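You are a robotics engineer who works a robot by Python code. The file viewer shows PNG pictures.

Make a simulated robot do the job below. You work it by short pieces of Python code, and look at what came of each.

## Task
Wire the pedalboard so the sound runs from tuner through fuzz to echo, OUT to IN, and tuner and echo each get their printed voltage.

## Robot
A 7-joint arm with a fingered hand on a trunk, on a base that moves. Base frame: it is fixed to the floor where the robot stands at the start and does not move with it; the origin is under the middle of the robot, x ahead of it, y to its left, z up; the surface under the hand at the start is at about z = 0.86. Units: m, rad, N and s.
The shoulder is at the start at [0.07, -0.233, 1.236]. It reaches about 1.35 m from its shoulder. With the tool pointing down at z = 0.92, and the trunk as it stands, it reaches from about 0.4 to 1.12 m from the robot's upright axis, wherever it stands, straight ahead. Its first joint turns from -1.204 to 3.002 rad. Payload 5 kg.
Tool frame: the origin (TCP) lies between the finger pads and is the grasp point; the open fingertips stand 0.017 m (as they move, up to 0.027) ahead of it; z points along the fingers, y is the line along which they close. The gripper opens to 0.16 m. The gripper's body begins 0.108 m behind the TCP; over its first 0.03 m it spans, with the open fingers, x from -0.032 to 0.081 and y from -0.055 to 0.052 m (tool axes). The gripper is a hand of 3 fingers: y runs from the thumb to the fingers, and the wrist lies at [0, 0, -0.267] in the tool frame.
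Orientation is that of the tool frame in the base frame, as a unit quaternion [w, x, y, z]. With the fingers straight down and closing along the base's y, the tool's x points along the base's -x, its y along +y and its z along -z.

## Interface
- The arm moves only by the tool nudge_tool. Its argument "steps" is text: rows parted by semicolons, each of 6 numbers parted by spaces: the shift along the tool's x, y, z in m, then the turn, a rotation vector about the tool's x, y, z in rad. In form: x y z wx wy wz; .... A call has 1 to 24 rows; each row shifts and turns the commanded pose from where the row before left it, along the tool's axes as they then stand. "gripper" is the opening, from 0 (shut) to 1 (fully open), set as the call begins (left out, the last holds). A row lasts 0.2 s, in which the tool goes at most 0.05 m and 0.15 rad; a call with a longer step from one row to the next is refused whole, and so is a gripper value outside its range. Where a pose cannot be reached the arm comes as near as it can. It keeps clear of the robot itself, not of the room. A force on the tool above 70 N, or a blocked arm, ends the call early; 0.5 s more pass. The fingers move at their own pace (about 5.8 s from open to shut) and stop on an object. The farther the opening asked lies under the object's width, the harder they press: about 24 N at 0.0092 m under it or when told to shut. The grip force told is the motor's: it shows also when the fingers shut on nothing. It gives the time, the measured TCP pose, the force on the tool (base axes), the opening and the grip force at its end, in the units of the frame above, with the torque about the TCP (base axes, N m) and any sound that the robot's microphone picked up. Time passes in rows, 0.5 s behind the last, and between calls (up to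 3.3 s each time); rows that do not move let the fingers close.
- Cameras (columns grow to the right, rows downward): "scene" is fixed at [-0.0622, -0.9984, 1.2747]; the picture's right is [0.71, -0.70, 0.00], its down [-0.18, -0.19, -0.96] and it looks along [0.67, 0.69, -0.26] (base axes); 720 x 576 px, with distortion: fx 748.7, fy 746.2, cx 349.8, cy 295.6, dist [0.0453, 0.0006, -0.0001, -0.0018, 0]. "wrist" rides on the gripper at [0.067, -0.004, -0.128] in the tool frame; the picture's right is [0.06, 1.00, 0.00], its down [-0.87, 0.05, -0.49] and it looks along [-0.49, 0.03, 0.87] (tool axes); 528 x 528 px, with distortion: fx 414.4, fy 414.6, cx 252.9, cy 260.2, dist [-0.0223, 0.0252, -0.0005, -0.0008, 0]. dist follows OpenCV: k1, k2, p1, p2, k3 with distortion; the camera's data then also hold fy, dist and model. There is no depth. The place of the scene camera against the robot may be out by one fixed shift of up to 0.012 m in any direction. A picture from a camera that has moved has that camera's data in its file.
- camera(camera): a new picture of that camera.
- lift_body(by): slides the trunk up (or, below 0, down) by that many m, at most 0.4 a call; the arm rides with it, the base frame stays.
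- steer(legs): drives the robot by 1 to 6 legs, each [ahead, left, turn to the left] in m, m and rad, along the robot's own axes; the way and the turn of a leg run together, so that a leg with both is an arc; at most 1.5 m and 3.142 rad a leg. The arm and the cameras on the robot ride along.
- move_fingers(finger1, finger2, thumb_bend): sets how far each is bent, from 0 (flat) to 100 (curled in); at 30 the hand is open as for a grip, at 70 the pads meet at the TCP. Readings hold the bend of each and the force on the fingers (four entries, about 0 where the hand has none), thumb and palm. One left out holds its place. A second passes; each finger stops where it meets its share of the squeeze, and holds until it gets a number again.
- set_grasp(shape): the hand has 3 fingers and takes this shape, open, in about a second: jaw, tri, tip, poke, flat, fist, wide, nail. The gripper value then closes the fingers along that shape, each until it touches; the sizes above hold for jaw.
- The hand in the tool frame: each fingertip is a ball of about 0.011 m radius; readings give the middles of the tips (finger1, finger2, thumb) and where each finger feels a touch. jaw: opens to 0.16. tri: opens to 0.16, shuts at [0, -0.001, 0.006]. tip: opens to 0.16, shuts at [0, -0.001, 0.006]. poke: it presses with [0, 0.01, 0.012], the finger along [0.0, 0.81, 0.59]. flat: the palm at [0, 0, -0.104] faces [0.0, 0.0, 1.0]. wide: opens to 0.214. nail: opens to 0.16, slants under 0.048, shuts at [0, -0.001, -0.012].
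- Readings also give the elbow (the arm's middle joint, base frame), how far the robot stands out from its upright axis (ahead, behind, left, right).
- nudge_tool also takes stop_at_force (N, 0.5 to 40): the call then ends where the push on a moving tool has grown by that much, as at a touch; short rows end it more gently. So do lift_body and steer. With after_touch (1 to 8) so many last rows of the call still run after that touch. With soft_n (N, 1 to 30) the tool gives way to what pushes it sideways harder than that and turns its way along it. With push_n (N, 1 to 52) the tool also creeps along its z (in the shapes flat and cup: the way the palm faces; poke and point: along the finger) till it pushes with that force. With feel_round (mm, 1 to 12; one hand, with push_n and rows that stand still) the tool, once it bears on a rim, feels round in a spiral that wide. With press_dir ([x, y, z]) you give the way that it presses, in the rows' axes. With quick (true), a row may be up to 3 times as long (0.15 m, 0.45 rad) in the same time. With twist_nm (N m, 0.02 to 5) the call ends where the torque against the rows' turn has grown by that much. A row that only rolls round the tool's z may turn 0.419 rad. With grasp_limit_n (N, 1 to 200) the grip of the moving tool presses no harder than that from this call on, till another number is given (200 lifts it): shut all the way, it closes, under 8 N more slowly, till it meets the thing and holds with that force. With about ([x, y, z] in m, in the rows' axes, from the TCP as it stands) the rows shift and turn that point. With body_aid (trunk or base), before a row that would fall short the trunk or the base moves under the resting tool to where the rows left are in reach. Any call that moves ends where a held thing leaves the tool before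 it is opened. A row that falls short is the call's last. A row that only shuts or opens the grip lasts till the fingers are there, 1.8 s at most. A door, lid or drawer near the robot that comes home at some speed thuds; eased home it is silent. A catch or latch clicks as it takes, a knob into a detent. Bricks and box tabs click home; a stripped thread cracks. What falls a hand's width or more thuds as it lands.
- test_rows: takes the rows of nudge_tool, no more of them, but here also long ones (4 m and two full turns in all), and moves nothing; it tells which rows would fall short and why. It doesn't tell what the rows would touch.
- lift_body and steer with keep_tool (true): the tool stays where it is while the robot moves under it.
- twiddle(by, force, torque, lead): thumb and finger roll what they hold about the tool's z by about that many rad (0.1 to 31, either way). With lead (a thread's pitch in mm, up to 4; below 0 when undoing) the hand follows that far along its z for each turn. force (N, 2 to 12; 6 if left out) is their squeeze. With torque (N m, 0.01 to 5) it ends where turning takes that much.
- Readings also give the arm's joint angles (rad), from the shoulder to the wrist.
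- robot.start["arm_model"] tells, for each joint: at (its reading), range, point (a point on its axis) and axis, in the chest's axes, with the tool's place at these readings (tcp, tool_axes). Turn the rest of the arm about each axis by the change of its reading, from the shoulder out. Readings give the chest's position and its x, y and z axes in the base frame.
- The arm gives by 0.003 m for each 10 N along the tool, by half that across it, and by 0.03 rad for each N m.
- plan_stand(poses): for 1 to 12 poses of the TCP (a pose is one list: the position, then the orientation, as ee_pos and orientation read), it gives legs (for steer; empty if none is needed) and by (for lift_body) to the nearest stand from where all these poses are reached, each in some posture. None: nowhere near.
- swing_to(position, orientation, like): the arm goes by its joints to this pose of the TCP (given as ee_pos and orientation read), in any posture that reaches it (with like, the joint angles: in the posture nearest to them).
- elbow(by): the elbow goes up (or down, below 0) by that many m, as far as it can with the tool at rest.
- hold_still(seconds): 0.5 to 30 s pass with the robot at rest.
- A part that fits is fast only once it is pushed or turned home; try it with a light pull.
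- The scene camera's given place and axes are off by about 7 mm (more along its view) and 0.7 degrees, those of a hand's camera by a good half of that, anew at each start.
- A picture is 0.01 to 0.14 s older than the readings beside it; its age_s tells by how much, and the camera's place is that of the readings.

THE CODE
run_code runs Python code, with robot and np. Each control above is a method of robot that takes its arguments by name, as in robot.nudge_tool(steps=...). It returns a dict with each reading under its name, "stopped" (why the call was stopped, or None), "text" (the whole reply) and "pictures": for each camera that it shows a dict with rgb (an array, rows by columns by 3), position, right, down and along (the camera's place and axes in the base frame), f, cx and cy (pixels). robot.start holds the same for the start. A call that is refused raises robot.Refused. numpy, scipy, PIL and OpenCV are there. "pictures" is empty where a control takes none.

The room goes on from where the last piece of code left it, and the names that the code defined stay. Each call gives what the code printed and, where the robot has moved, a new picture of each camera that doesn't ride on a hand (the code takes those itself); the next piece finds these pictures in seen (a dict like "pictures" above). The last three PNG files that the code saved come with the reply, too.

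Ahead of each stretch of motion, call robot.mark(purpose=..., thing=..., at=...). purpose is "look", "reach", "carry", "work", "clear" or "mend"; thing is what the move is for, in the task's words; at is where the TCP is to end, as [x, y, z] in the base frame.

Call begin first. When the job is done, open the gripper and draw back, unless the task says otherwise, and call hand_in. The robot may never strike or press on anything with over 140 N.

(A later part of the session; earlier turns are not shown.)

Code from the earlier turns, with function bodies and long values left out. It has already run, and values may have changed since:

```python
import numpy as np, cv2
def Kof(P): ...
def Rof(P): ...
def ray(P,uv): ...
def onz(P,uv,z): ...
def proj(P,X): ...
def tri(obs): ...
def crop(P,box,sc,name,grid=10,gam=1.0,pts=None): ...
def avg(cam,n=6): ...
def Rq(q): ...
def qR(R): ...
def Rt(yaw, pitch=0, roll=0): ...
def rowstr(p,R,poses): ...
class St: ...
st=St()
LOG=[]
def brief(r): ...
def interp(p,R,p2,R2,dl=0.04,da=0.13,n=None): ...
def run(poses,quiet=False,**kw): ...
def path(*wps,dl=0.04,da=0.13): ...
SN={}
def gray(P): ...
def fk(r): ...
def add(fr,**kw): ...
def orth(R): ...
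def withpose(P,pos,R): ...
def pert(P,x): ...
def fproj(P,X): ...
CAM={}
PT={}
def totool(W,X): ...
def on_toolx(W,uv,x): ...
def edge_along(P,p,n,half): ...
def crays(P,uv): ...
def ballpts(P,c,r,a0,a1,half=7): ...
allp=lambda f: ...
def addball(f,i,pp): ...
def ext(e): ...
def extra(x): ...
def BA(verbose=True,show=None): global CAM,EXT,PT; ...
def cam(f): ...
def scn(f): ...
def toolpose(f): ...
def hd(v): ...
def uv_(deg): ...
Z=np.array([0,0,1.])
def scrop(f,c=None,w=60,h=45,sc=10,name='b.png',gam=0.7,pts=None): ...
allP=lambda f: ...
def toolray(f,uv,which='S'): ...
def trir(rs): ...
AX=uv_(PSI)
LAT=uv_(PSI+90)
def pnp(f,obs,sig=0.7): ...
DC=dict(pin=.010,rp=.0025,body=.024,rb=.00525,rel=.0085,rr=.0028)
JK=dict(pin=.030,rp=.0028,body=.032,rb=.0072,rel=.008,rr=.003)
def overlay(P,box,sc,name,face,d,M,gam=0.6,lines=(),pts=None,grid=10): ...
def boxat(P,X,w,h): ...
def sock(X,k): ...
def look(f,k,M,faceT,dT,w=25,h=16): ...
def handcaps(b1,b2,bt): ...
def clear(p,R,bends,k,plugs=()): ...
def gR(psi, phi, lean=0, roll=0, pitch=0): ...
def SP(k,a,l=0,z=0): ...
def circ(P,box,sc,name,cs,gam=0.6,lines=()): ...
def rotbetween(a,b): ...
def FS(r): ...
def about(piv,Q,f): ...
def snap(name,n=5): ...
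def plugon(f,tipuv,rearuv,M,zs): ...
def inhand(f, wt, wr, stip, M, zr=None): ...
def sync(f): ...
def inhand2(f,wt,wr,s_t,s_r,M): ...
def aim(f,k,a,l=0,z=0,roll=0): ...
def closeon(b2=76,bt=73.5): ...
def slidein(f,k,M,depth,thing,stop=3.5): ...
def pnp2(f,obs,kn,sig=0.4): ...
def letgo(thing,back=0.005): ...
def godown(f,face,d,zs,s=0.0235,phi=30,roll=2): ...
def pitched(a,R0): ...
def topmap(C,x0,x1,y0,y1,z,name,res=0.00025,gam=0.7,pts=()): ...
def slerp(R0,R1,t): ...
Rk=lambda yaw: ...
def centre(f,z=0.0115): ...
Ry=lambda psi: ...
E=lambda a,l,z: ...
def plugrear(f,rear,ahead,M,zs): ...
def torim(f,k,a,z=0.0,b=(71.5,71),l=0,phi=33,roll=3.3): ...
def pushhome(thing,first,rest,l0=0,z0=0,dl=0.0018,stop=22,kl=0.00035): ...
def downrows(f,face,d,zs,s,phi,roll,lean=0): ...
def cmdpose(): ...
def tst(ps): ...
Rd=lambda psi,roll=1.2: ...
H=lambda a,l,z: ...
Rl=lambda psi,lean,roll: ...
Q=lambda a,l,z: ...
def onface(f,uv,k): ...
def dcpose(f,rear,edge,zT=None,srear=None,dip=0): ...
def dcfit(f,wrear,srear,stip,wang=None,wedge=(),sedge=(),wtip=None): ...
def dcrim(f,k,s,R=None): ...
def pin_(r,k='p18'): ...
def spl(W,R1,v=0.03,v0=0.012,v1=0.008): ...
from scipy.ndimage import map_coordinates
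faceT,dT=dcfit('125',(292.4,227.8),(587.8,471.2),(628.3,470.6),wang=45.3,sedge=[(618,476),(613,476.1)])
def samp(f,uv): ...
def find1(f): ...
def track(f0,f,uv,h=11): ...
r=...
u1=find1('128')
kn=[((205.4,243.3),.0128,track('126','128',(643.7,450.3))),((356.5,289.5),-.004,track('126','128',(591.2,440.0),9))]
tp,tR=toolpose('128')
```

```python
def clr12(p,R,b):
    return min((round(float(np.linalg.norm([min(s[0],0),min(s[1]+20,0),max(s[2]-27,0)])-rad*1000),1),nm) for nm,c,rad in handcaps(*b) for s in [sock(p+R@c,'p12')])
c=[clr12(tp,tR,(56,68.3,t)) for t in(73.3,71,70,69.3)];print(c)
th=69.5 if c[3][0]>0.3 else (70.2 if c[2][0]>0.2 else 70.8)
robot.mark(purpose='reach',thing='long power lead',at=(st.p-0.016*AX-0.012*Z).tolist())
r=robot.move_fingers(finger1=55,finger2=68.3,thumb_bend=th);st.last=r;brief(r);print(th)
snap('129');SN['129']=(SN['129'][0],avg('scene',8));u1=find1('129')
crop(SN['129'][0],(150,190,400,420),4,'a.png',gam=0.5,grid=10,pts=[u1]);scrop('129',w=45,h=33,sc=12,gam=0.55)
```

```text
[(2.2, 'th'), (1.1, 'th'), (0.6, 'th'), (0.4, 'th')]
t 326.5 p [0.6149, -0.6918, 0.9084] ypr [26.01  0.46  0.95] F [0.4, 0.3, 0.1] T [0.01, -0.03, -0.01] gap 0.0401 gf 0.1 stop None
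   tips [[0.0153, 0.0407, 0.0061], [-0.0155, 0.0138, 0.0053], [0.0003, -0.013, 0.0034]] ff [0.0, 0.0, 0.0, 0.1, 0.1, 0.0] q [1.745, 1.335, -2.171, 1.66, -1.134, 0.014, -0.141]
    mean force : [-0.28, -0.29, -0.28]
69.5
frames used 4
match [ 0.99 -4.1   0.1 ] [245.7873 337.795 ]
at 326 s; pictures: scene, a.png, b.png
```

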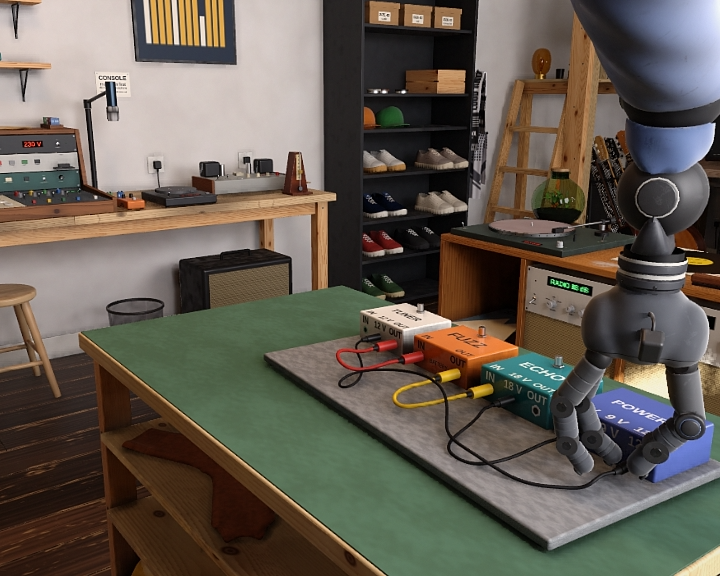

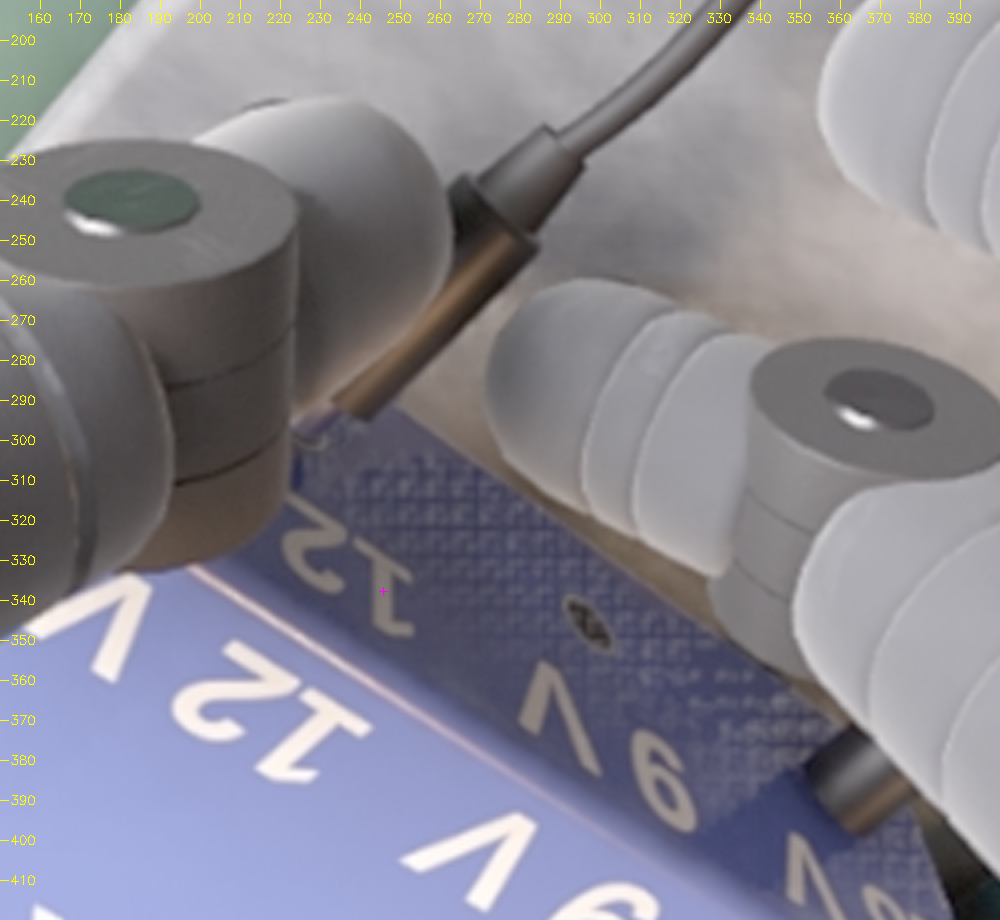

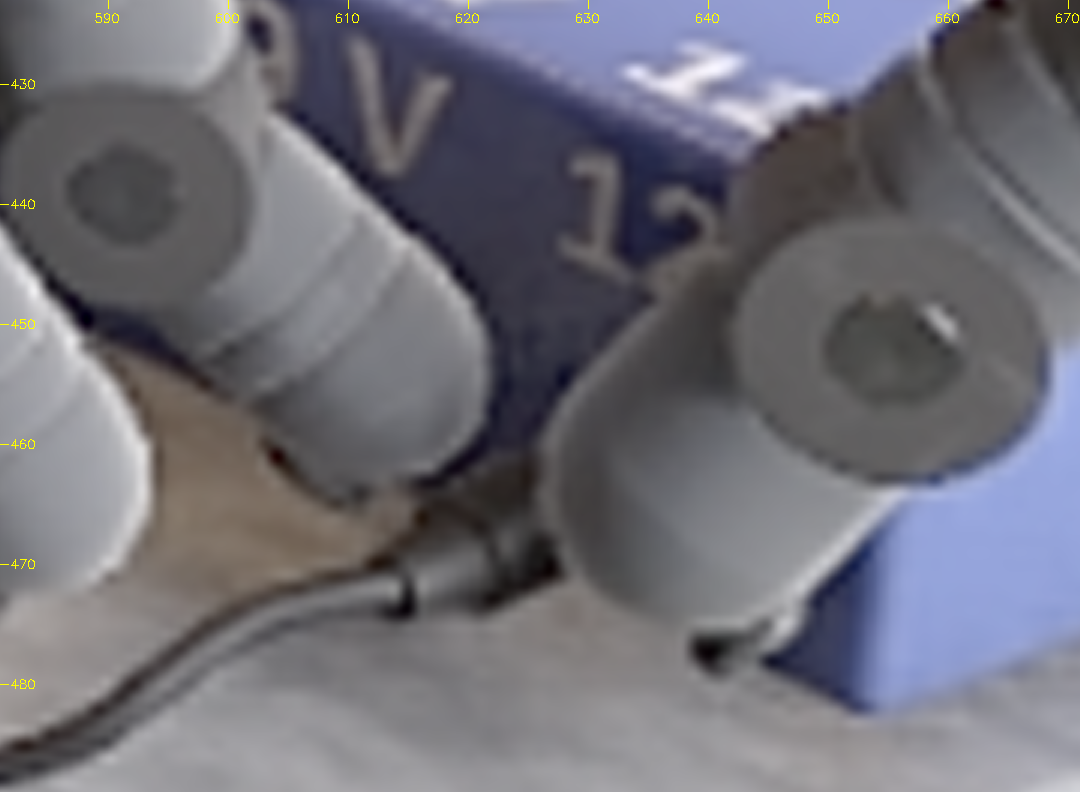

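```python
pnp2('129',dict(p1=u1),[((182.7,240.3),.0128,(655.4,452.1)),((369.8,290),-.004,(591.2,439.3))])
tp,tR=toolpose('129');print(st.p-tp,cmdpose()[0]-st.p)
X,e=trir([ray(cam('129'),(291,226)),ray(CAM['S'],(613.8,471.7))]);s=sock(X,'p12');print('rear',s,e)
c=tp+tR@np.array([-.0076,.0006,.0040]);print(sock(c,'p12'))
d=SP('p12',s[0]-0.5,s[1],s[2]-0.2)-c;print(d@np.array([AX,LAT,Z]).T*1000)
p0=st.p.copy();h=d-d[2]*Z
r=run(path((p0+0.75*h-0.0005*Z,None,0.006),(p0+h-0.005*Z,None,0.005),(p0+d,None,0.0025)))
snap('130');SN['130']=(SN['130'][0],avg('scene',8));u1=find1('130')
crop(SN['130'][0],(150,190,400,420),4,'a.png',gam=0.5,grid=10,pts=[u1]);scrop('130',w=45,h=33,sc=12,gam=0.55)
```

```text
pnp [ 0.0015  0.0001  0.0008  0.0001  0.0002 -0.0001] [-0.3  0.1  0.4  0.4  0.6 -0.5]
[-0.0009 -0.0013  0.0019] [ 0.0002 -0.0014 -0.001 ]
rear [-38.32   0.42  -2.88] [0.1, 0.1]
[-23.1    1.11   8.52]
[-15.7171  -0.6925 -11.5982]
t 328.1 p [0.6007, -0.6896, 0.8969] ypr [26.01  0.46  0.95] F [0.8, -0.1, 0.5] T [0.03, 0.02, 0.02] gap 0.0406 gf 0.0 stop None
   tips [[0.0153, 0.0407, 0.0061], [-0.0155, 0.0138, 0.0053], [0.0003, -0.013, 0.0034]] ff [0.1, 0.0, 0.0, 0.0, 0.0, 0.0] q [1.728, 1.354, -2.169, 1.686, -1.121, -0.005, -0.14]
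    joints allow a turn about the tool's z of : [3.142, -2.793]
match [ 0.98 -3.2  -3.4 ] [220.0574 383.7774]
at 328 s; pictures: scene, a.png, b.png
```

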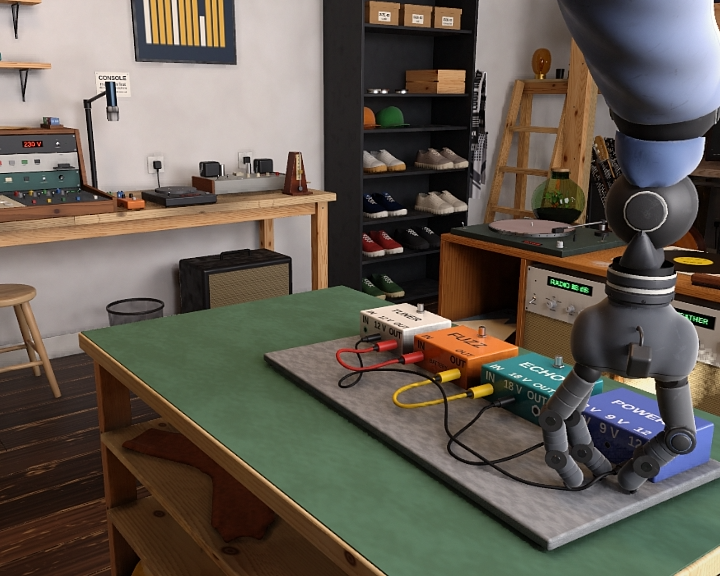

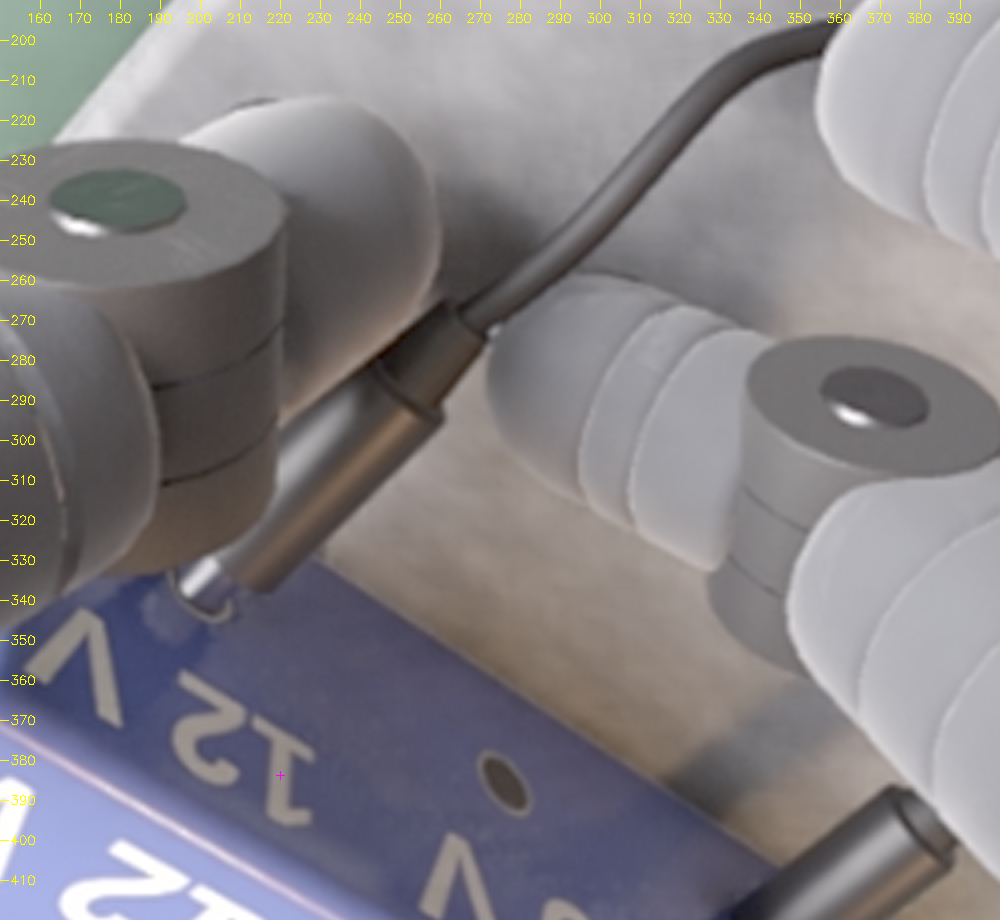

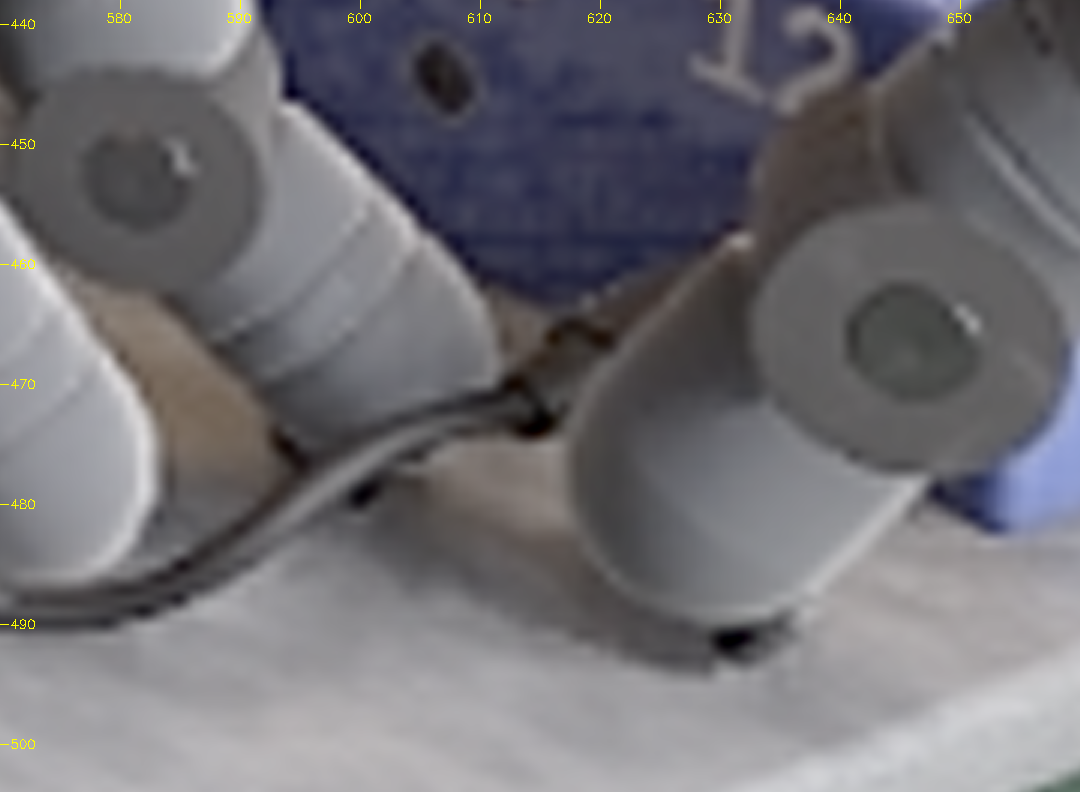

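```python
pnp2('130',dict(p1=u1),[((179.5,240.3),.0128,(646,466.2)),((368.6,289.5),-.004,(581.3,453))])
tp,tR=toolpose('130');EO=np.array(st.last['ee_pos'])-tp;print(EO,st.p-tp)
X,e=trir([ray(cam('130'),(266.8,269.8)),ray(CAM['S'],(613.5,471.7))]);s=sock(X,'p12');print('rear',s,e,(X-tp)@tR)
print(sock(tp+tR@np.array([-.0076,.0006,.0040]),'p12'))
r=robot.move_fingers(finger1=53,finger2=73.2,thumb_bend=72.6);st.last=r;brief(r);FS(r);s=pin_(r,'p12')
snap('131');SN['131']=(SN['131'][0],avg('scene',8));u1=find1('131')
crop(SN['131'][0],(150,190,400,420),4,'a.png',gam=0.5,grid=10,pts=[u1]);scrop('131',w=45,h=33,sc=12,gam=0.55)
```

```text
pnp [ 0.0012  0.0009 -0.0012  0.0001  0.0002 -0.    ] [-0.1 -0.2  0.4  1.1  0.1 -0.3]
[ 0.0003 -0.0012  0.001 ] [-0.001  -0.0009  0.0009]
rear [-38.23   0.77  -3.09] [0.0, 0.0] [-0.0083  0.0009  0.0051]
[-38.57   0.07  -2.05]
t 329.2 p [0.6006, -0.6896, 0.8969] ypr [26.01  0.46  0.95] F [-0.3, 1.1, -0.3] T [-0.02, -0.02, 0.03] gap 0.0396 gf 9.1 stop None
   tips [[0.0158, 0.0442, 0.0063], [-0.0151, 0.008, 0.0039], [0.0002, -0.0087, 0.0048]] ff [0.0, 9.7, 0.0, 0.0, 9.2, 0.0] q [1.728, 1.354, -2.169, 1.684, -1.121, -0.005, -0.14]
    mean force : [-0.19, -0.01, 0.0]
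    touch : [None, [-0.011, 0.003, 0.0051], [-0.0071, -0.0015, 0.0052]]
   F along,lat,z [-0.2 -0.   0. ]
   pinch [array([-38.2 ,  -0.79,  -2.4 ]), array([-37.61,   1.07,  -3.16])] [53.0, 71.0, 70.0] [[-0.0151, 0.008, 0.0039], [0.0002, -0.0087, 0.0048]] [0.0, 9.7, 0.0, 0.0, 9.2, 0.0] None
frames used 3
match [ 0.98 -3.2  -3.1 ] [219.688  384.2341]
at 329 s; pictures: scene, a.png, b.png
```

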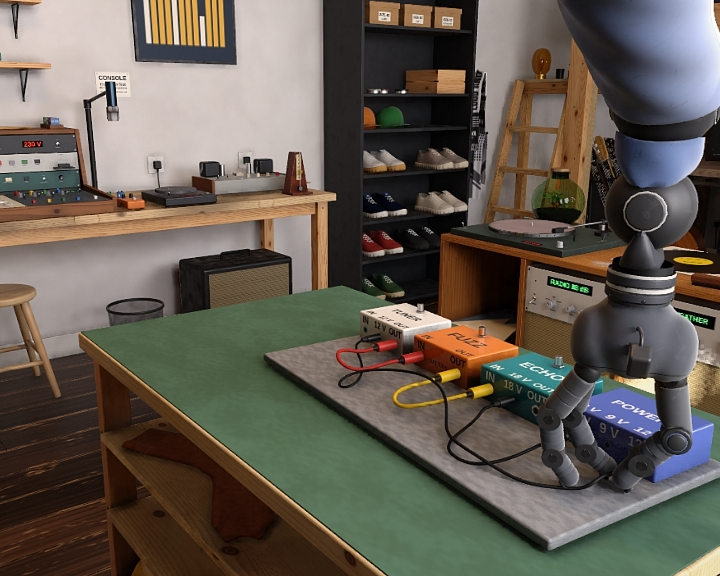

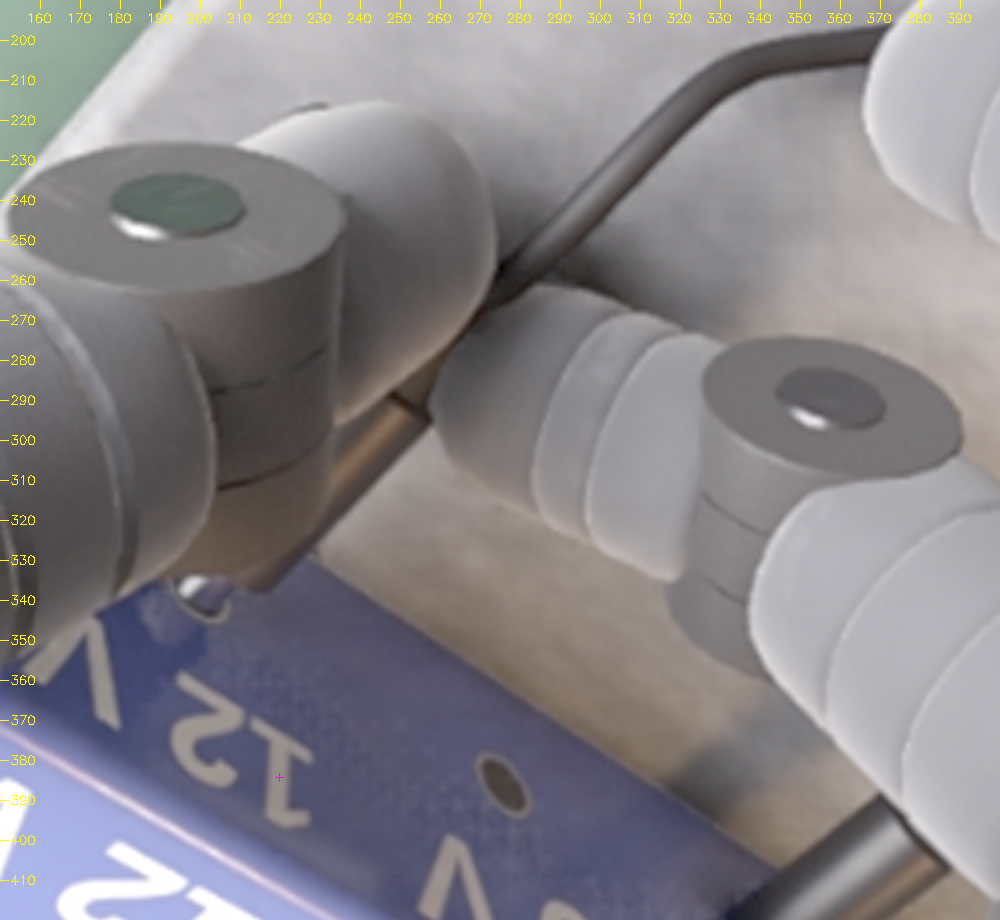

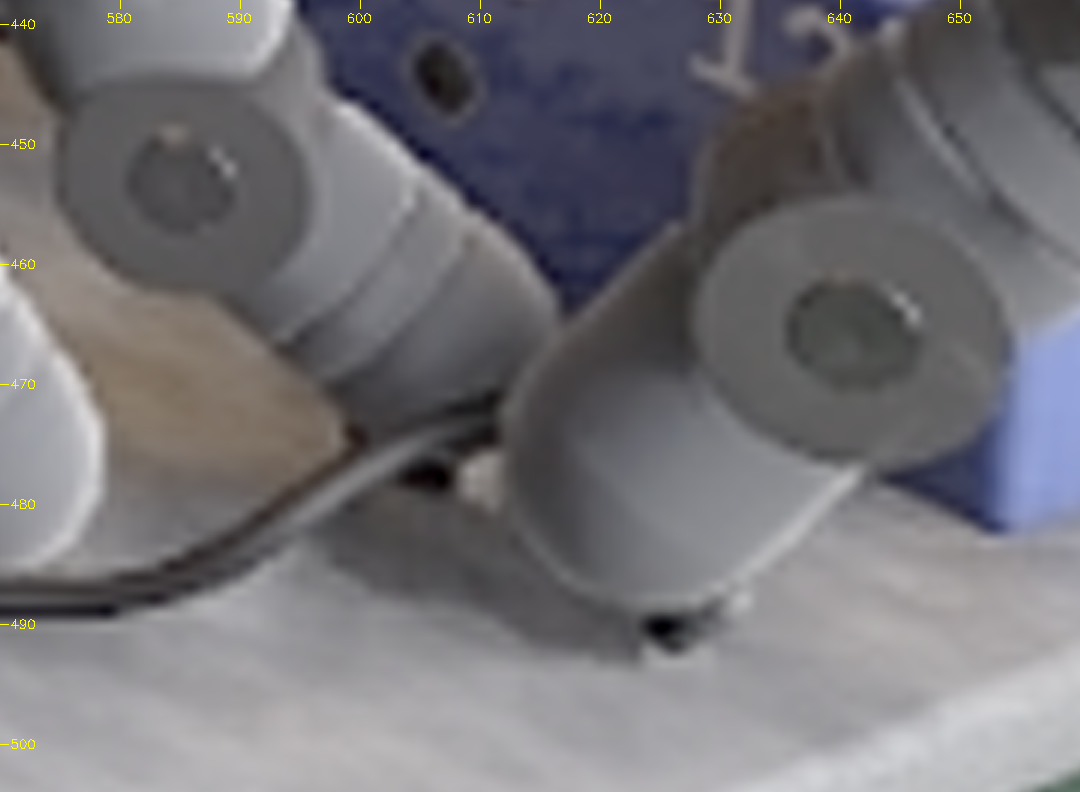

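```python
p0=st.p.copy();off=-0.0005*LAT+0.004*Z
robot.mark(purpose='work',thing='long power lead',at=(p0+off+0.01*AX).tolist())
r=run(path((p0+off+0.001*AX,None,0.0022),(p0+off+0.006*AX,None,0.0017)),quiet=True,stop_at_force=18);FS(r);s=pin_(r,'p12');print(r.get('touch'),r['stopped'])
for i in range(3):
    F=np.array(r['wrist_force']);T=np.array(r['fingertips'])
    if r.get('heard') or r['stopped'] or -F@AX>15 or r['gripper_force']<5 or abs(s[1])>3 or abs(s[2])>3: break
    off=np.clip(-s[1]*0.0005+F@LAT*0.0003,-.0018,.0018)*LAT+np.clip(-s[2]*0.0005+F[2]*0.0003,-.0018,.0018)*Z
    r=run(path((st.p+off+0.0015*AX,None,0.003),(st.p+off+0.0035*AX,None,0.002)),quiet=True,stop_at_force=12);FS(r);s=pin_(r,'p12');print(r.get('touch'),r['stopped'])
snap('132');SN['132']=(SN['132'][0],avg('scene',6));u1=find1('132')
crop(SN['132'][0],(150,190,400,420),4,'a.png',gam=0.5,grid=10,pts=[u1]);scrop('132',w=45,h=33,sc=12,gam=0.55)
```

```text
F along,lat,z [-6.5  0.3 -0.1]
   pinch [array([-37.69,   0.22,  -0.34]), array([-36.29,   0.62,  -0.74])] [53.0, 71.0, 70.0] [[-0.0152, 0.011, 0.0049], [0.0004, -0.0066, 0.0039]] [0.0, 11.1, 0.1, 0.0, 10.2, 0.0] None
[None, [-0.0102, 0.0041, 0.005], [-0.0073, -0.0008, 0.0046]] None
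   F along,lat,z [-5.4  0.5  0.5]
   pinch [array([-34.63,  -0.71,  -0.28]), array([-33.57,  -0.44,  -1.14])] [53.0, 70.0, 70.0] [[-0.0152, 0.011, 0.0049], [-0.0005, -0.0062, 0.0032]] [0.1, 11.2, 0.1, 0.0, 10.0, 0.1] snap
[None, [-0.0111, 0.0043, 0.0051], [-0.0066, -0.0004, 0.0047]] None
frames used 3
match [ 0.99 -2.6   1.4 ] [235.0942 370.5392]
at 331 s; pictures: scene, a.png, b.png
```

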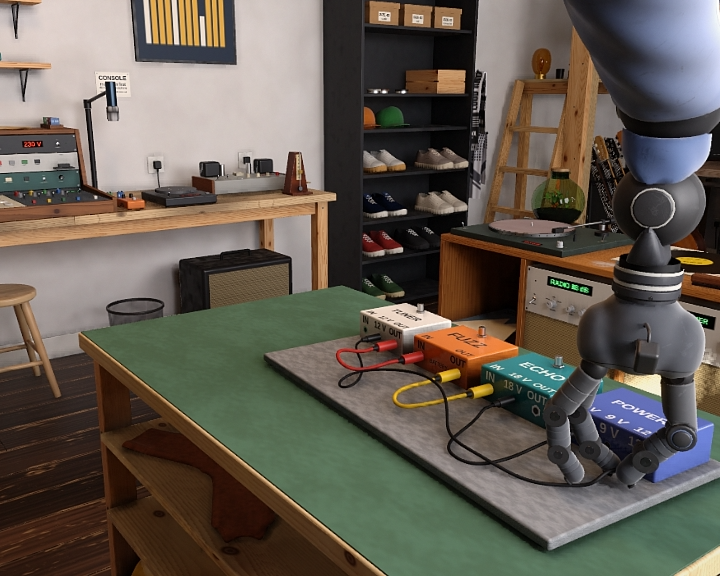

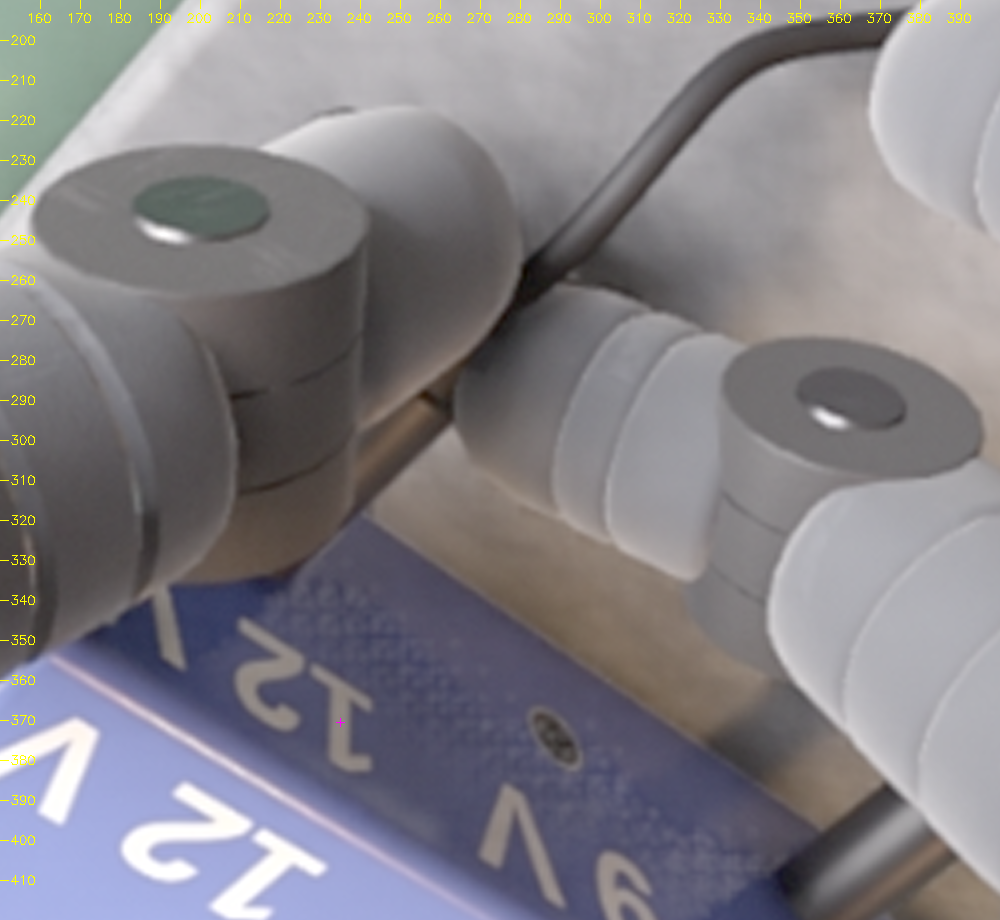

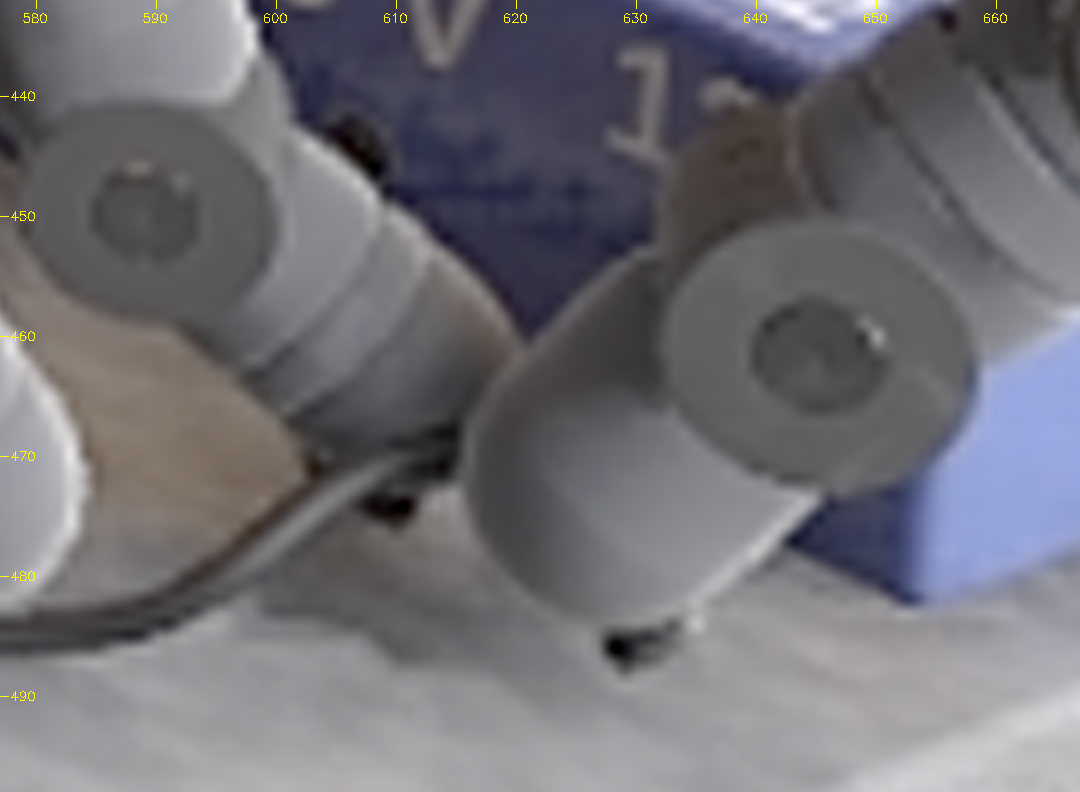

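```python
pnp2('132',dict(p1=u1),[((200.3,242),.0128,(645.3,461.7)),((362.6,289.6),-.004,(589,449.7))])
print('rim',sock(onz(cam('132'),(255.3,285.7),PT['p12'][2]),'p12'),sock(onz(cam('132'),(264,294),PT['p12'][2]),'p12'))
robot.mark(purpose='work',thing='long power lead',at=(st.p-0.0045*AX).tolist())
r=run(path((st.p-0.0045*AX,None,0.0023)),quiet=True);FS(r);s=pin_(r,'p12')
robot.mark(purpose='clear',thing='long power lead',at=(st.p-0.03*AX+0.12*Z).tolist())
r=robot.move_fingers(finger2=66.5,thumb_bend=67);st.last=r;brief(r)
snap('133');SN['133']=(SN['133'][0],avg('scene',6));u1=find1('133')
crop(SN['133'][0],(150,220,350,420),5,'a.png',gam=0.5,grid=10,pts=[u1]);scrop('133',w=45,h=33,sc=12,gam=0.55)
```

```text
pnp [ 0.001  -0.0003  0.0009  0.0001 -0.      0.0007] [-0.4  0.1  0.5 -0.   0.8 -0.2]
rim [-24.23   0.42   0.  ] [-23.6    5.32   0.  ]
   F along,lat,z [2.3 0.4 0. ]
   pinch [array([-33.5 ,   0.2 ,   1.38]), array([-32.42,   1.19,  -0.16])] [53.0, 71.0, 70.0] [[-0.0145, 0.0098, 0.0042], [-0.0004, -0.0064, 0.0032]] [0.0, 10.6, 0.1, 0.0, 10.2, 0.0] None
t 333.1 p [0.6043, -0.6921, 0.8992] ypr [26.01  0.46  0.95] F [0.6, 0.0, 0.3] T [0.0, -0.02, 0.0] gap 0.049 gf 0.1 stop None
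   tips [[0.0149, 0.044, 0.0057], [-0.0144, 0.0181, 0.006], [0.0002, -0.0181, 0.005]] ff [0.0, 0.0, 0.0, 0.1, 0.0, 0.0] q [1.726, 1.351, -2.161, 1.676, -1.127, 0.0, -0.143]
    mean force : [0.68, -0.21, -0.1]
frames used 4
match [ 0.99 -5.1  -3.7 ] [230.6343 371.6962]
at 333 s; pictures: scene, a.png, b.png
```

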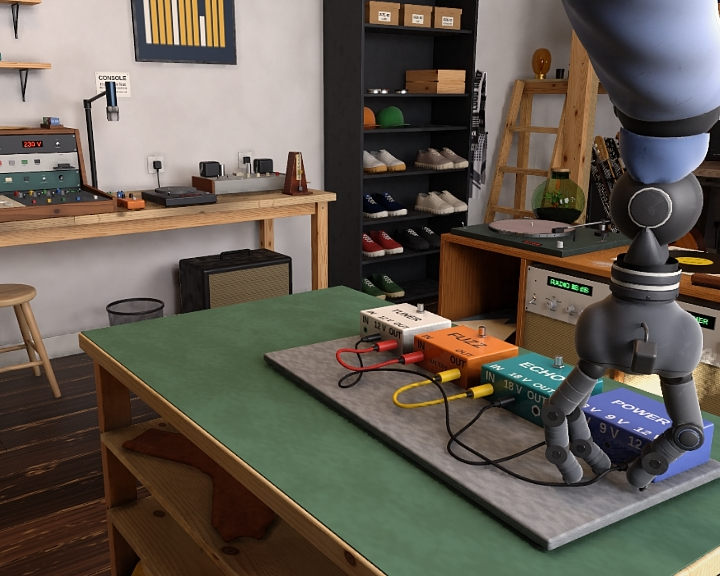

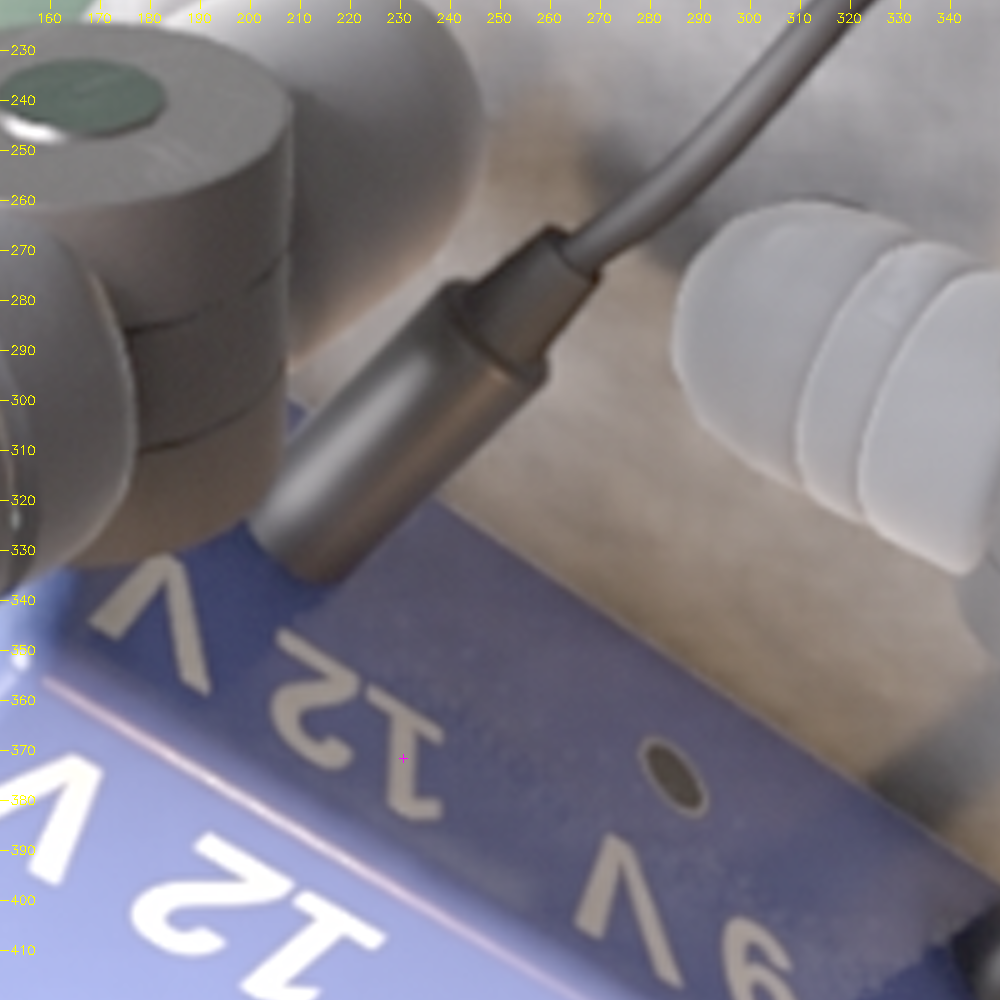

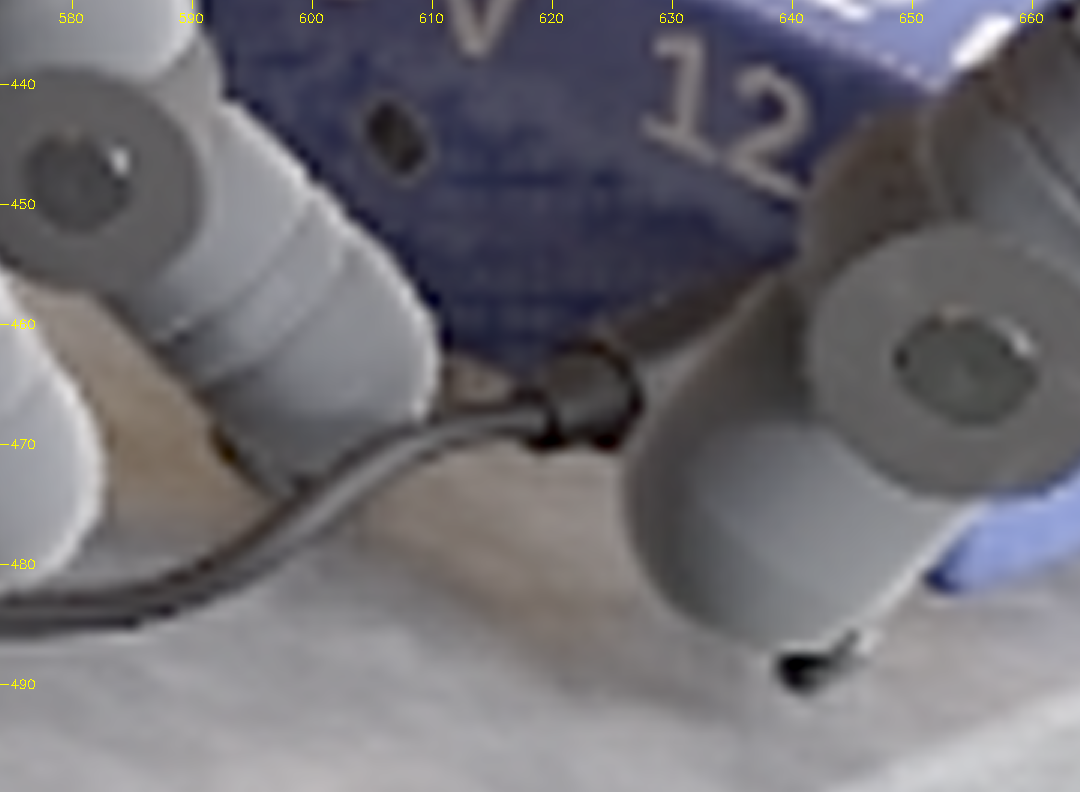

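```python
p0=st.p.copy();pf=np.array([0.53,-0.56,1.08])
robot.mark(purpose='clear',thing='long power lead',at=pf.tolist())
r=run(path((p0+0.025*Z-0.004*AX,None,0.013),(p0+0.075*Z-0.015*AX,None,0.026)),quiet=True);FS(r)
ps=path((pf,None,0.02))
if tst(ps): r=run(ps,gripper=1.0)
snap('134');SN['134']=(SN['134'][0],avg('scene',10))
crop(SN['134'][1],(325,295,525,420),5.5,'a.png',gam=0.7,grid=20);crop(SN['134'][1],(450,345,720,500),4.2,'b.png',gam=0.7,grid=20)
crop(SN['134'][0],(0,0,528,528),2,'c.png',gam=0.65,grid=50)
```

```text
F along,lat,z [-0.9 -0.7 -0.2]
9 every row is in reach
t 336.6 p [0.5316, -0.5608, 1.08] ypr [26.12  0.43  0.84] F [1.1, 0.0, -0.5] T [0.01, -0.01, 0.0] gap 0.1592 gf 0.0 stop None
   tips [[0.0149, 0.0908, 0.0054], [-0.0149, 0.0901, 0.0061], [0.0003, -0.0916, 0.0038]] ff [0.1, 0.0, 0.0, 0.1, 0.0, 0.0] q [2.154, 1.436, -2.218, 2.126, -1.464, 0.031, 0.213]
    joints allow a turn about the tool's z of : [2.793, -3.142]
frames used 3
at 337 s; pictures: scene, a.png, b.png, c.png
```

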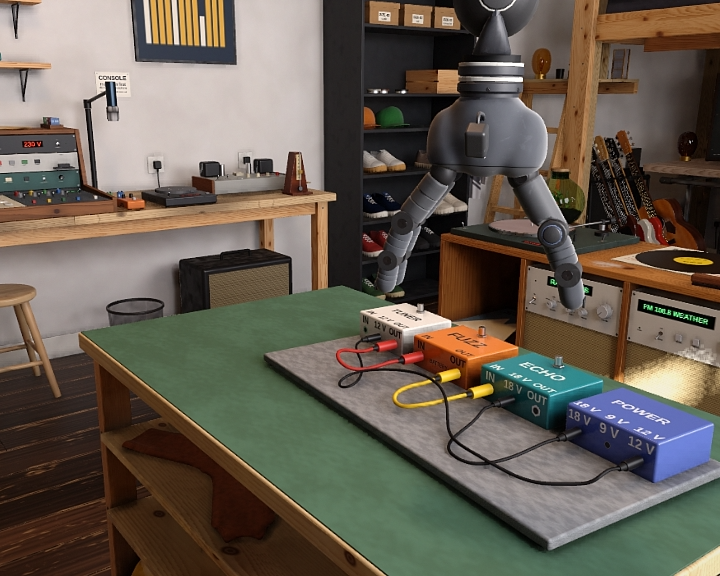

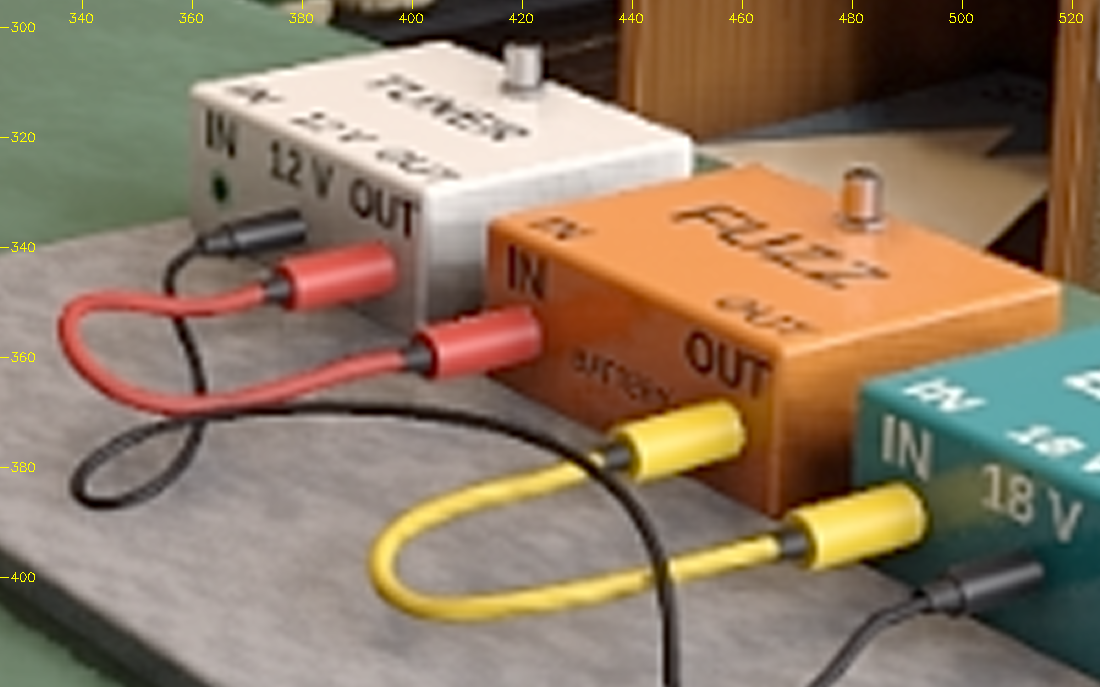

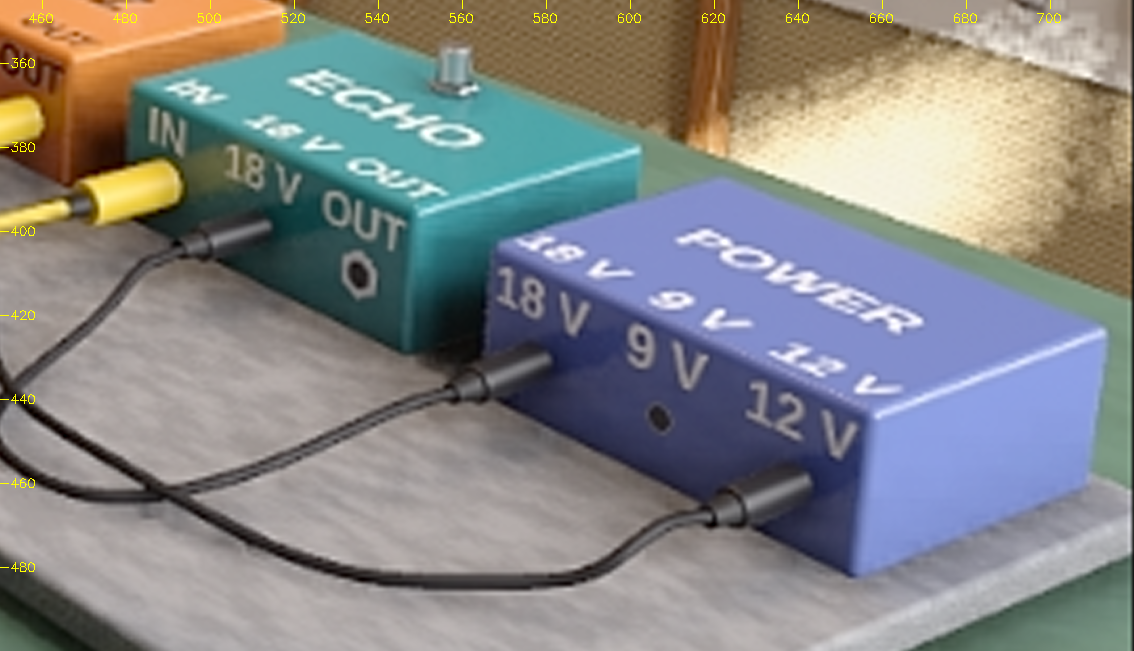

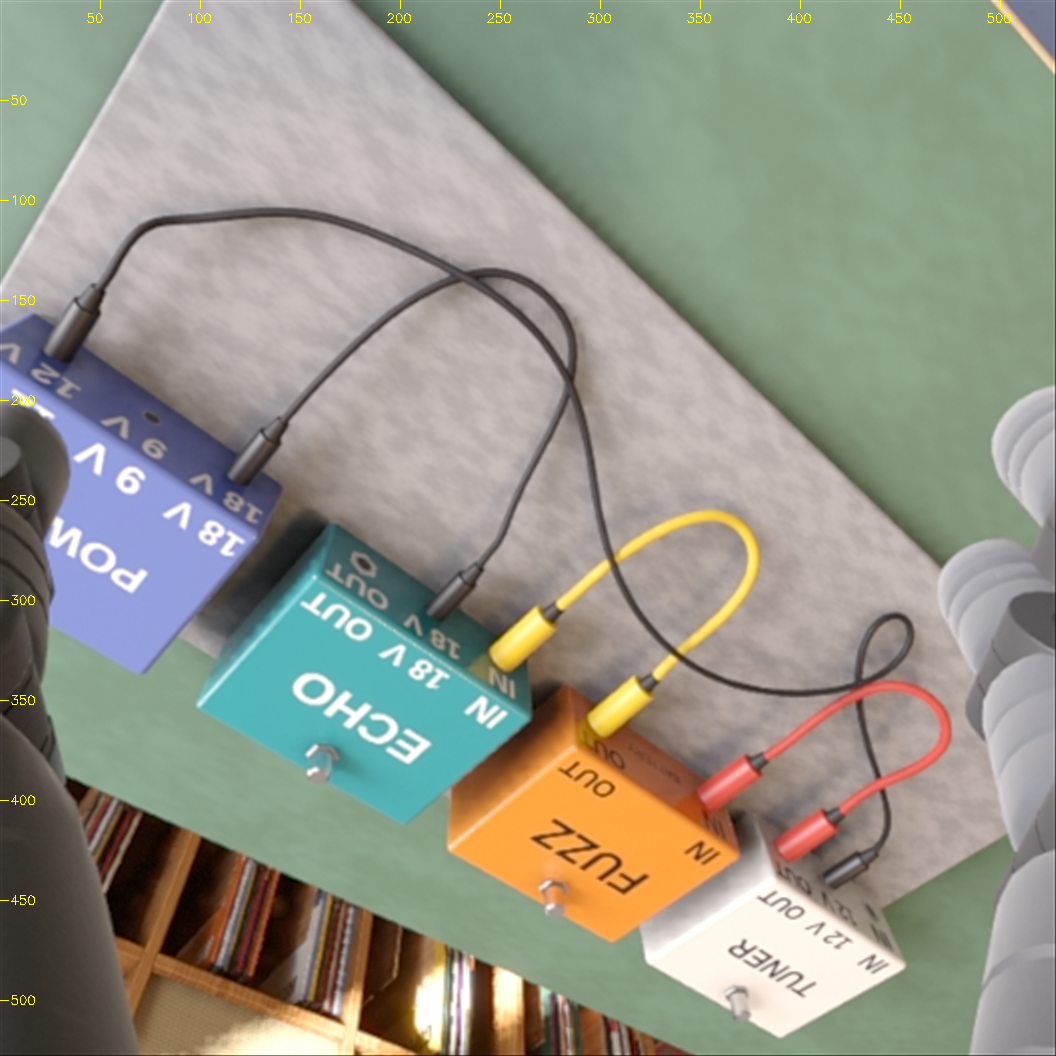

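```python
snap('135',8)
pts=[];
for k,M in (('t12',DC),('tOUT',JK),('fIN',JK),('fOUT',JK),('eIN',JK),('e18',DC),('p18',DC),('p12',DC)):
    pts+=[PT[k]-(M['body']+M['rel'])*AX]
uv=fproj(CAM['S'],np.array(pts))
crop(SN['134'][1],(345,320,655,485),4,'a.png',gam=0.7,grid=0,pts=uv)
crop(SN['135'][0],(200,270,460,470),4.5,'b.png',gam=0.65,grid=0)
S0=robot.start['pictures']['scene']['rgb'].astype(float)
crop({'rgb':0.5*S0+0.5*SN['134'][1]['rgb']},(250,280,720,560),2.4,'c.png',gam=0.8,grid=0)
print([(r['time_s'],r['heard']) for r in LOG if r.get('heard')])
```

```text
frames used 7
[(36.5, 'snap'), (84.3, 'snap'), (107.1, 'snap'), (176.7, 'snap'), (201.7, 'snap'), (262.8, 'snap'), (297.8, 'snap'), (331.4, 'snap')]
at 337 s; pictures: a.png, b.png, c.png
```

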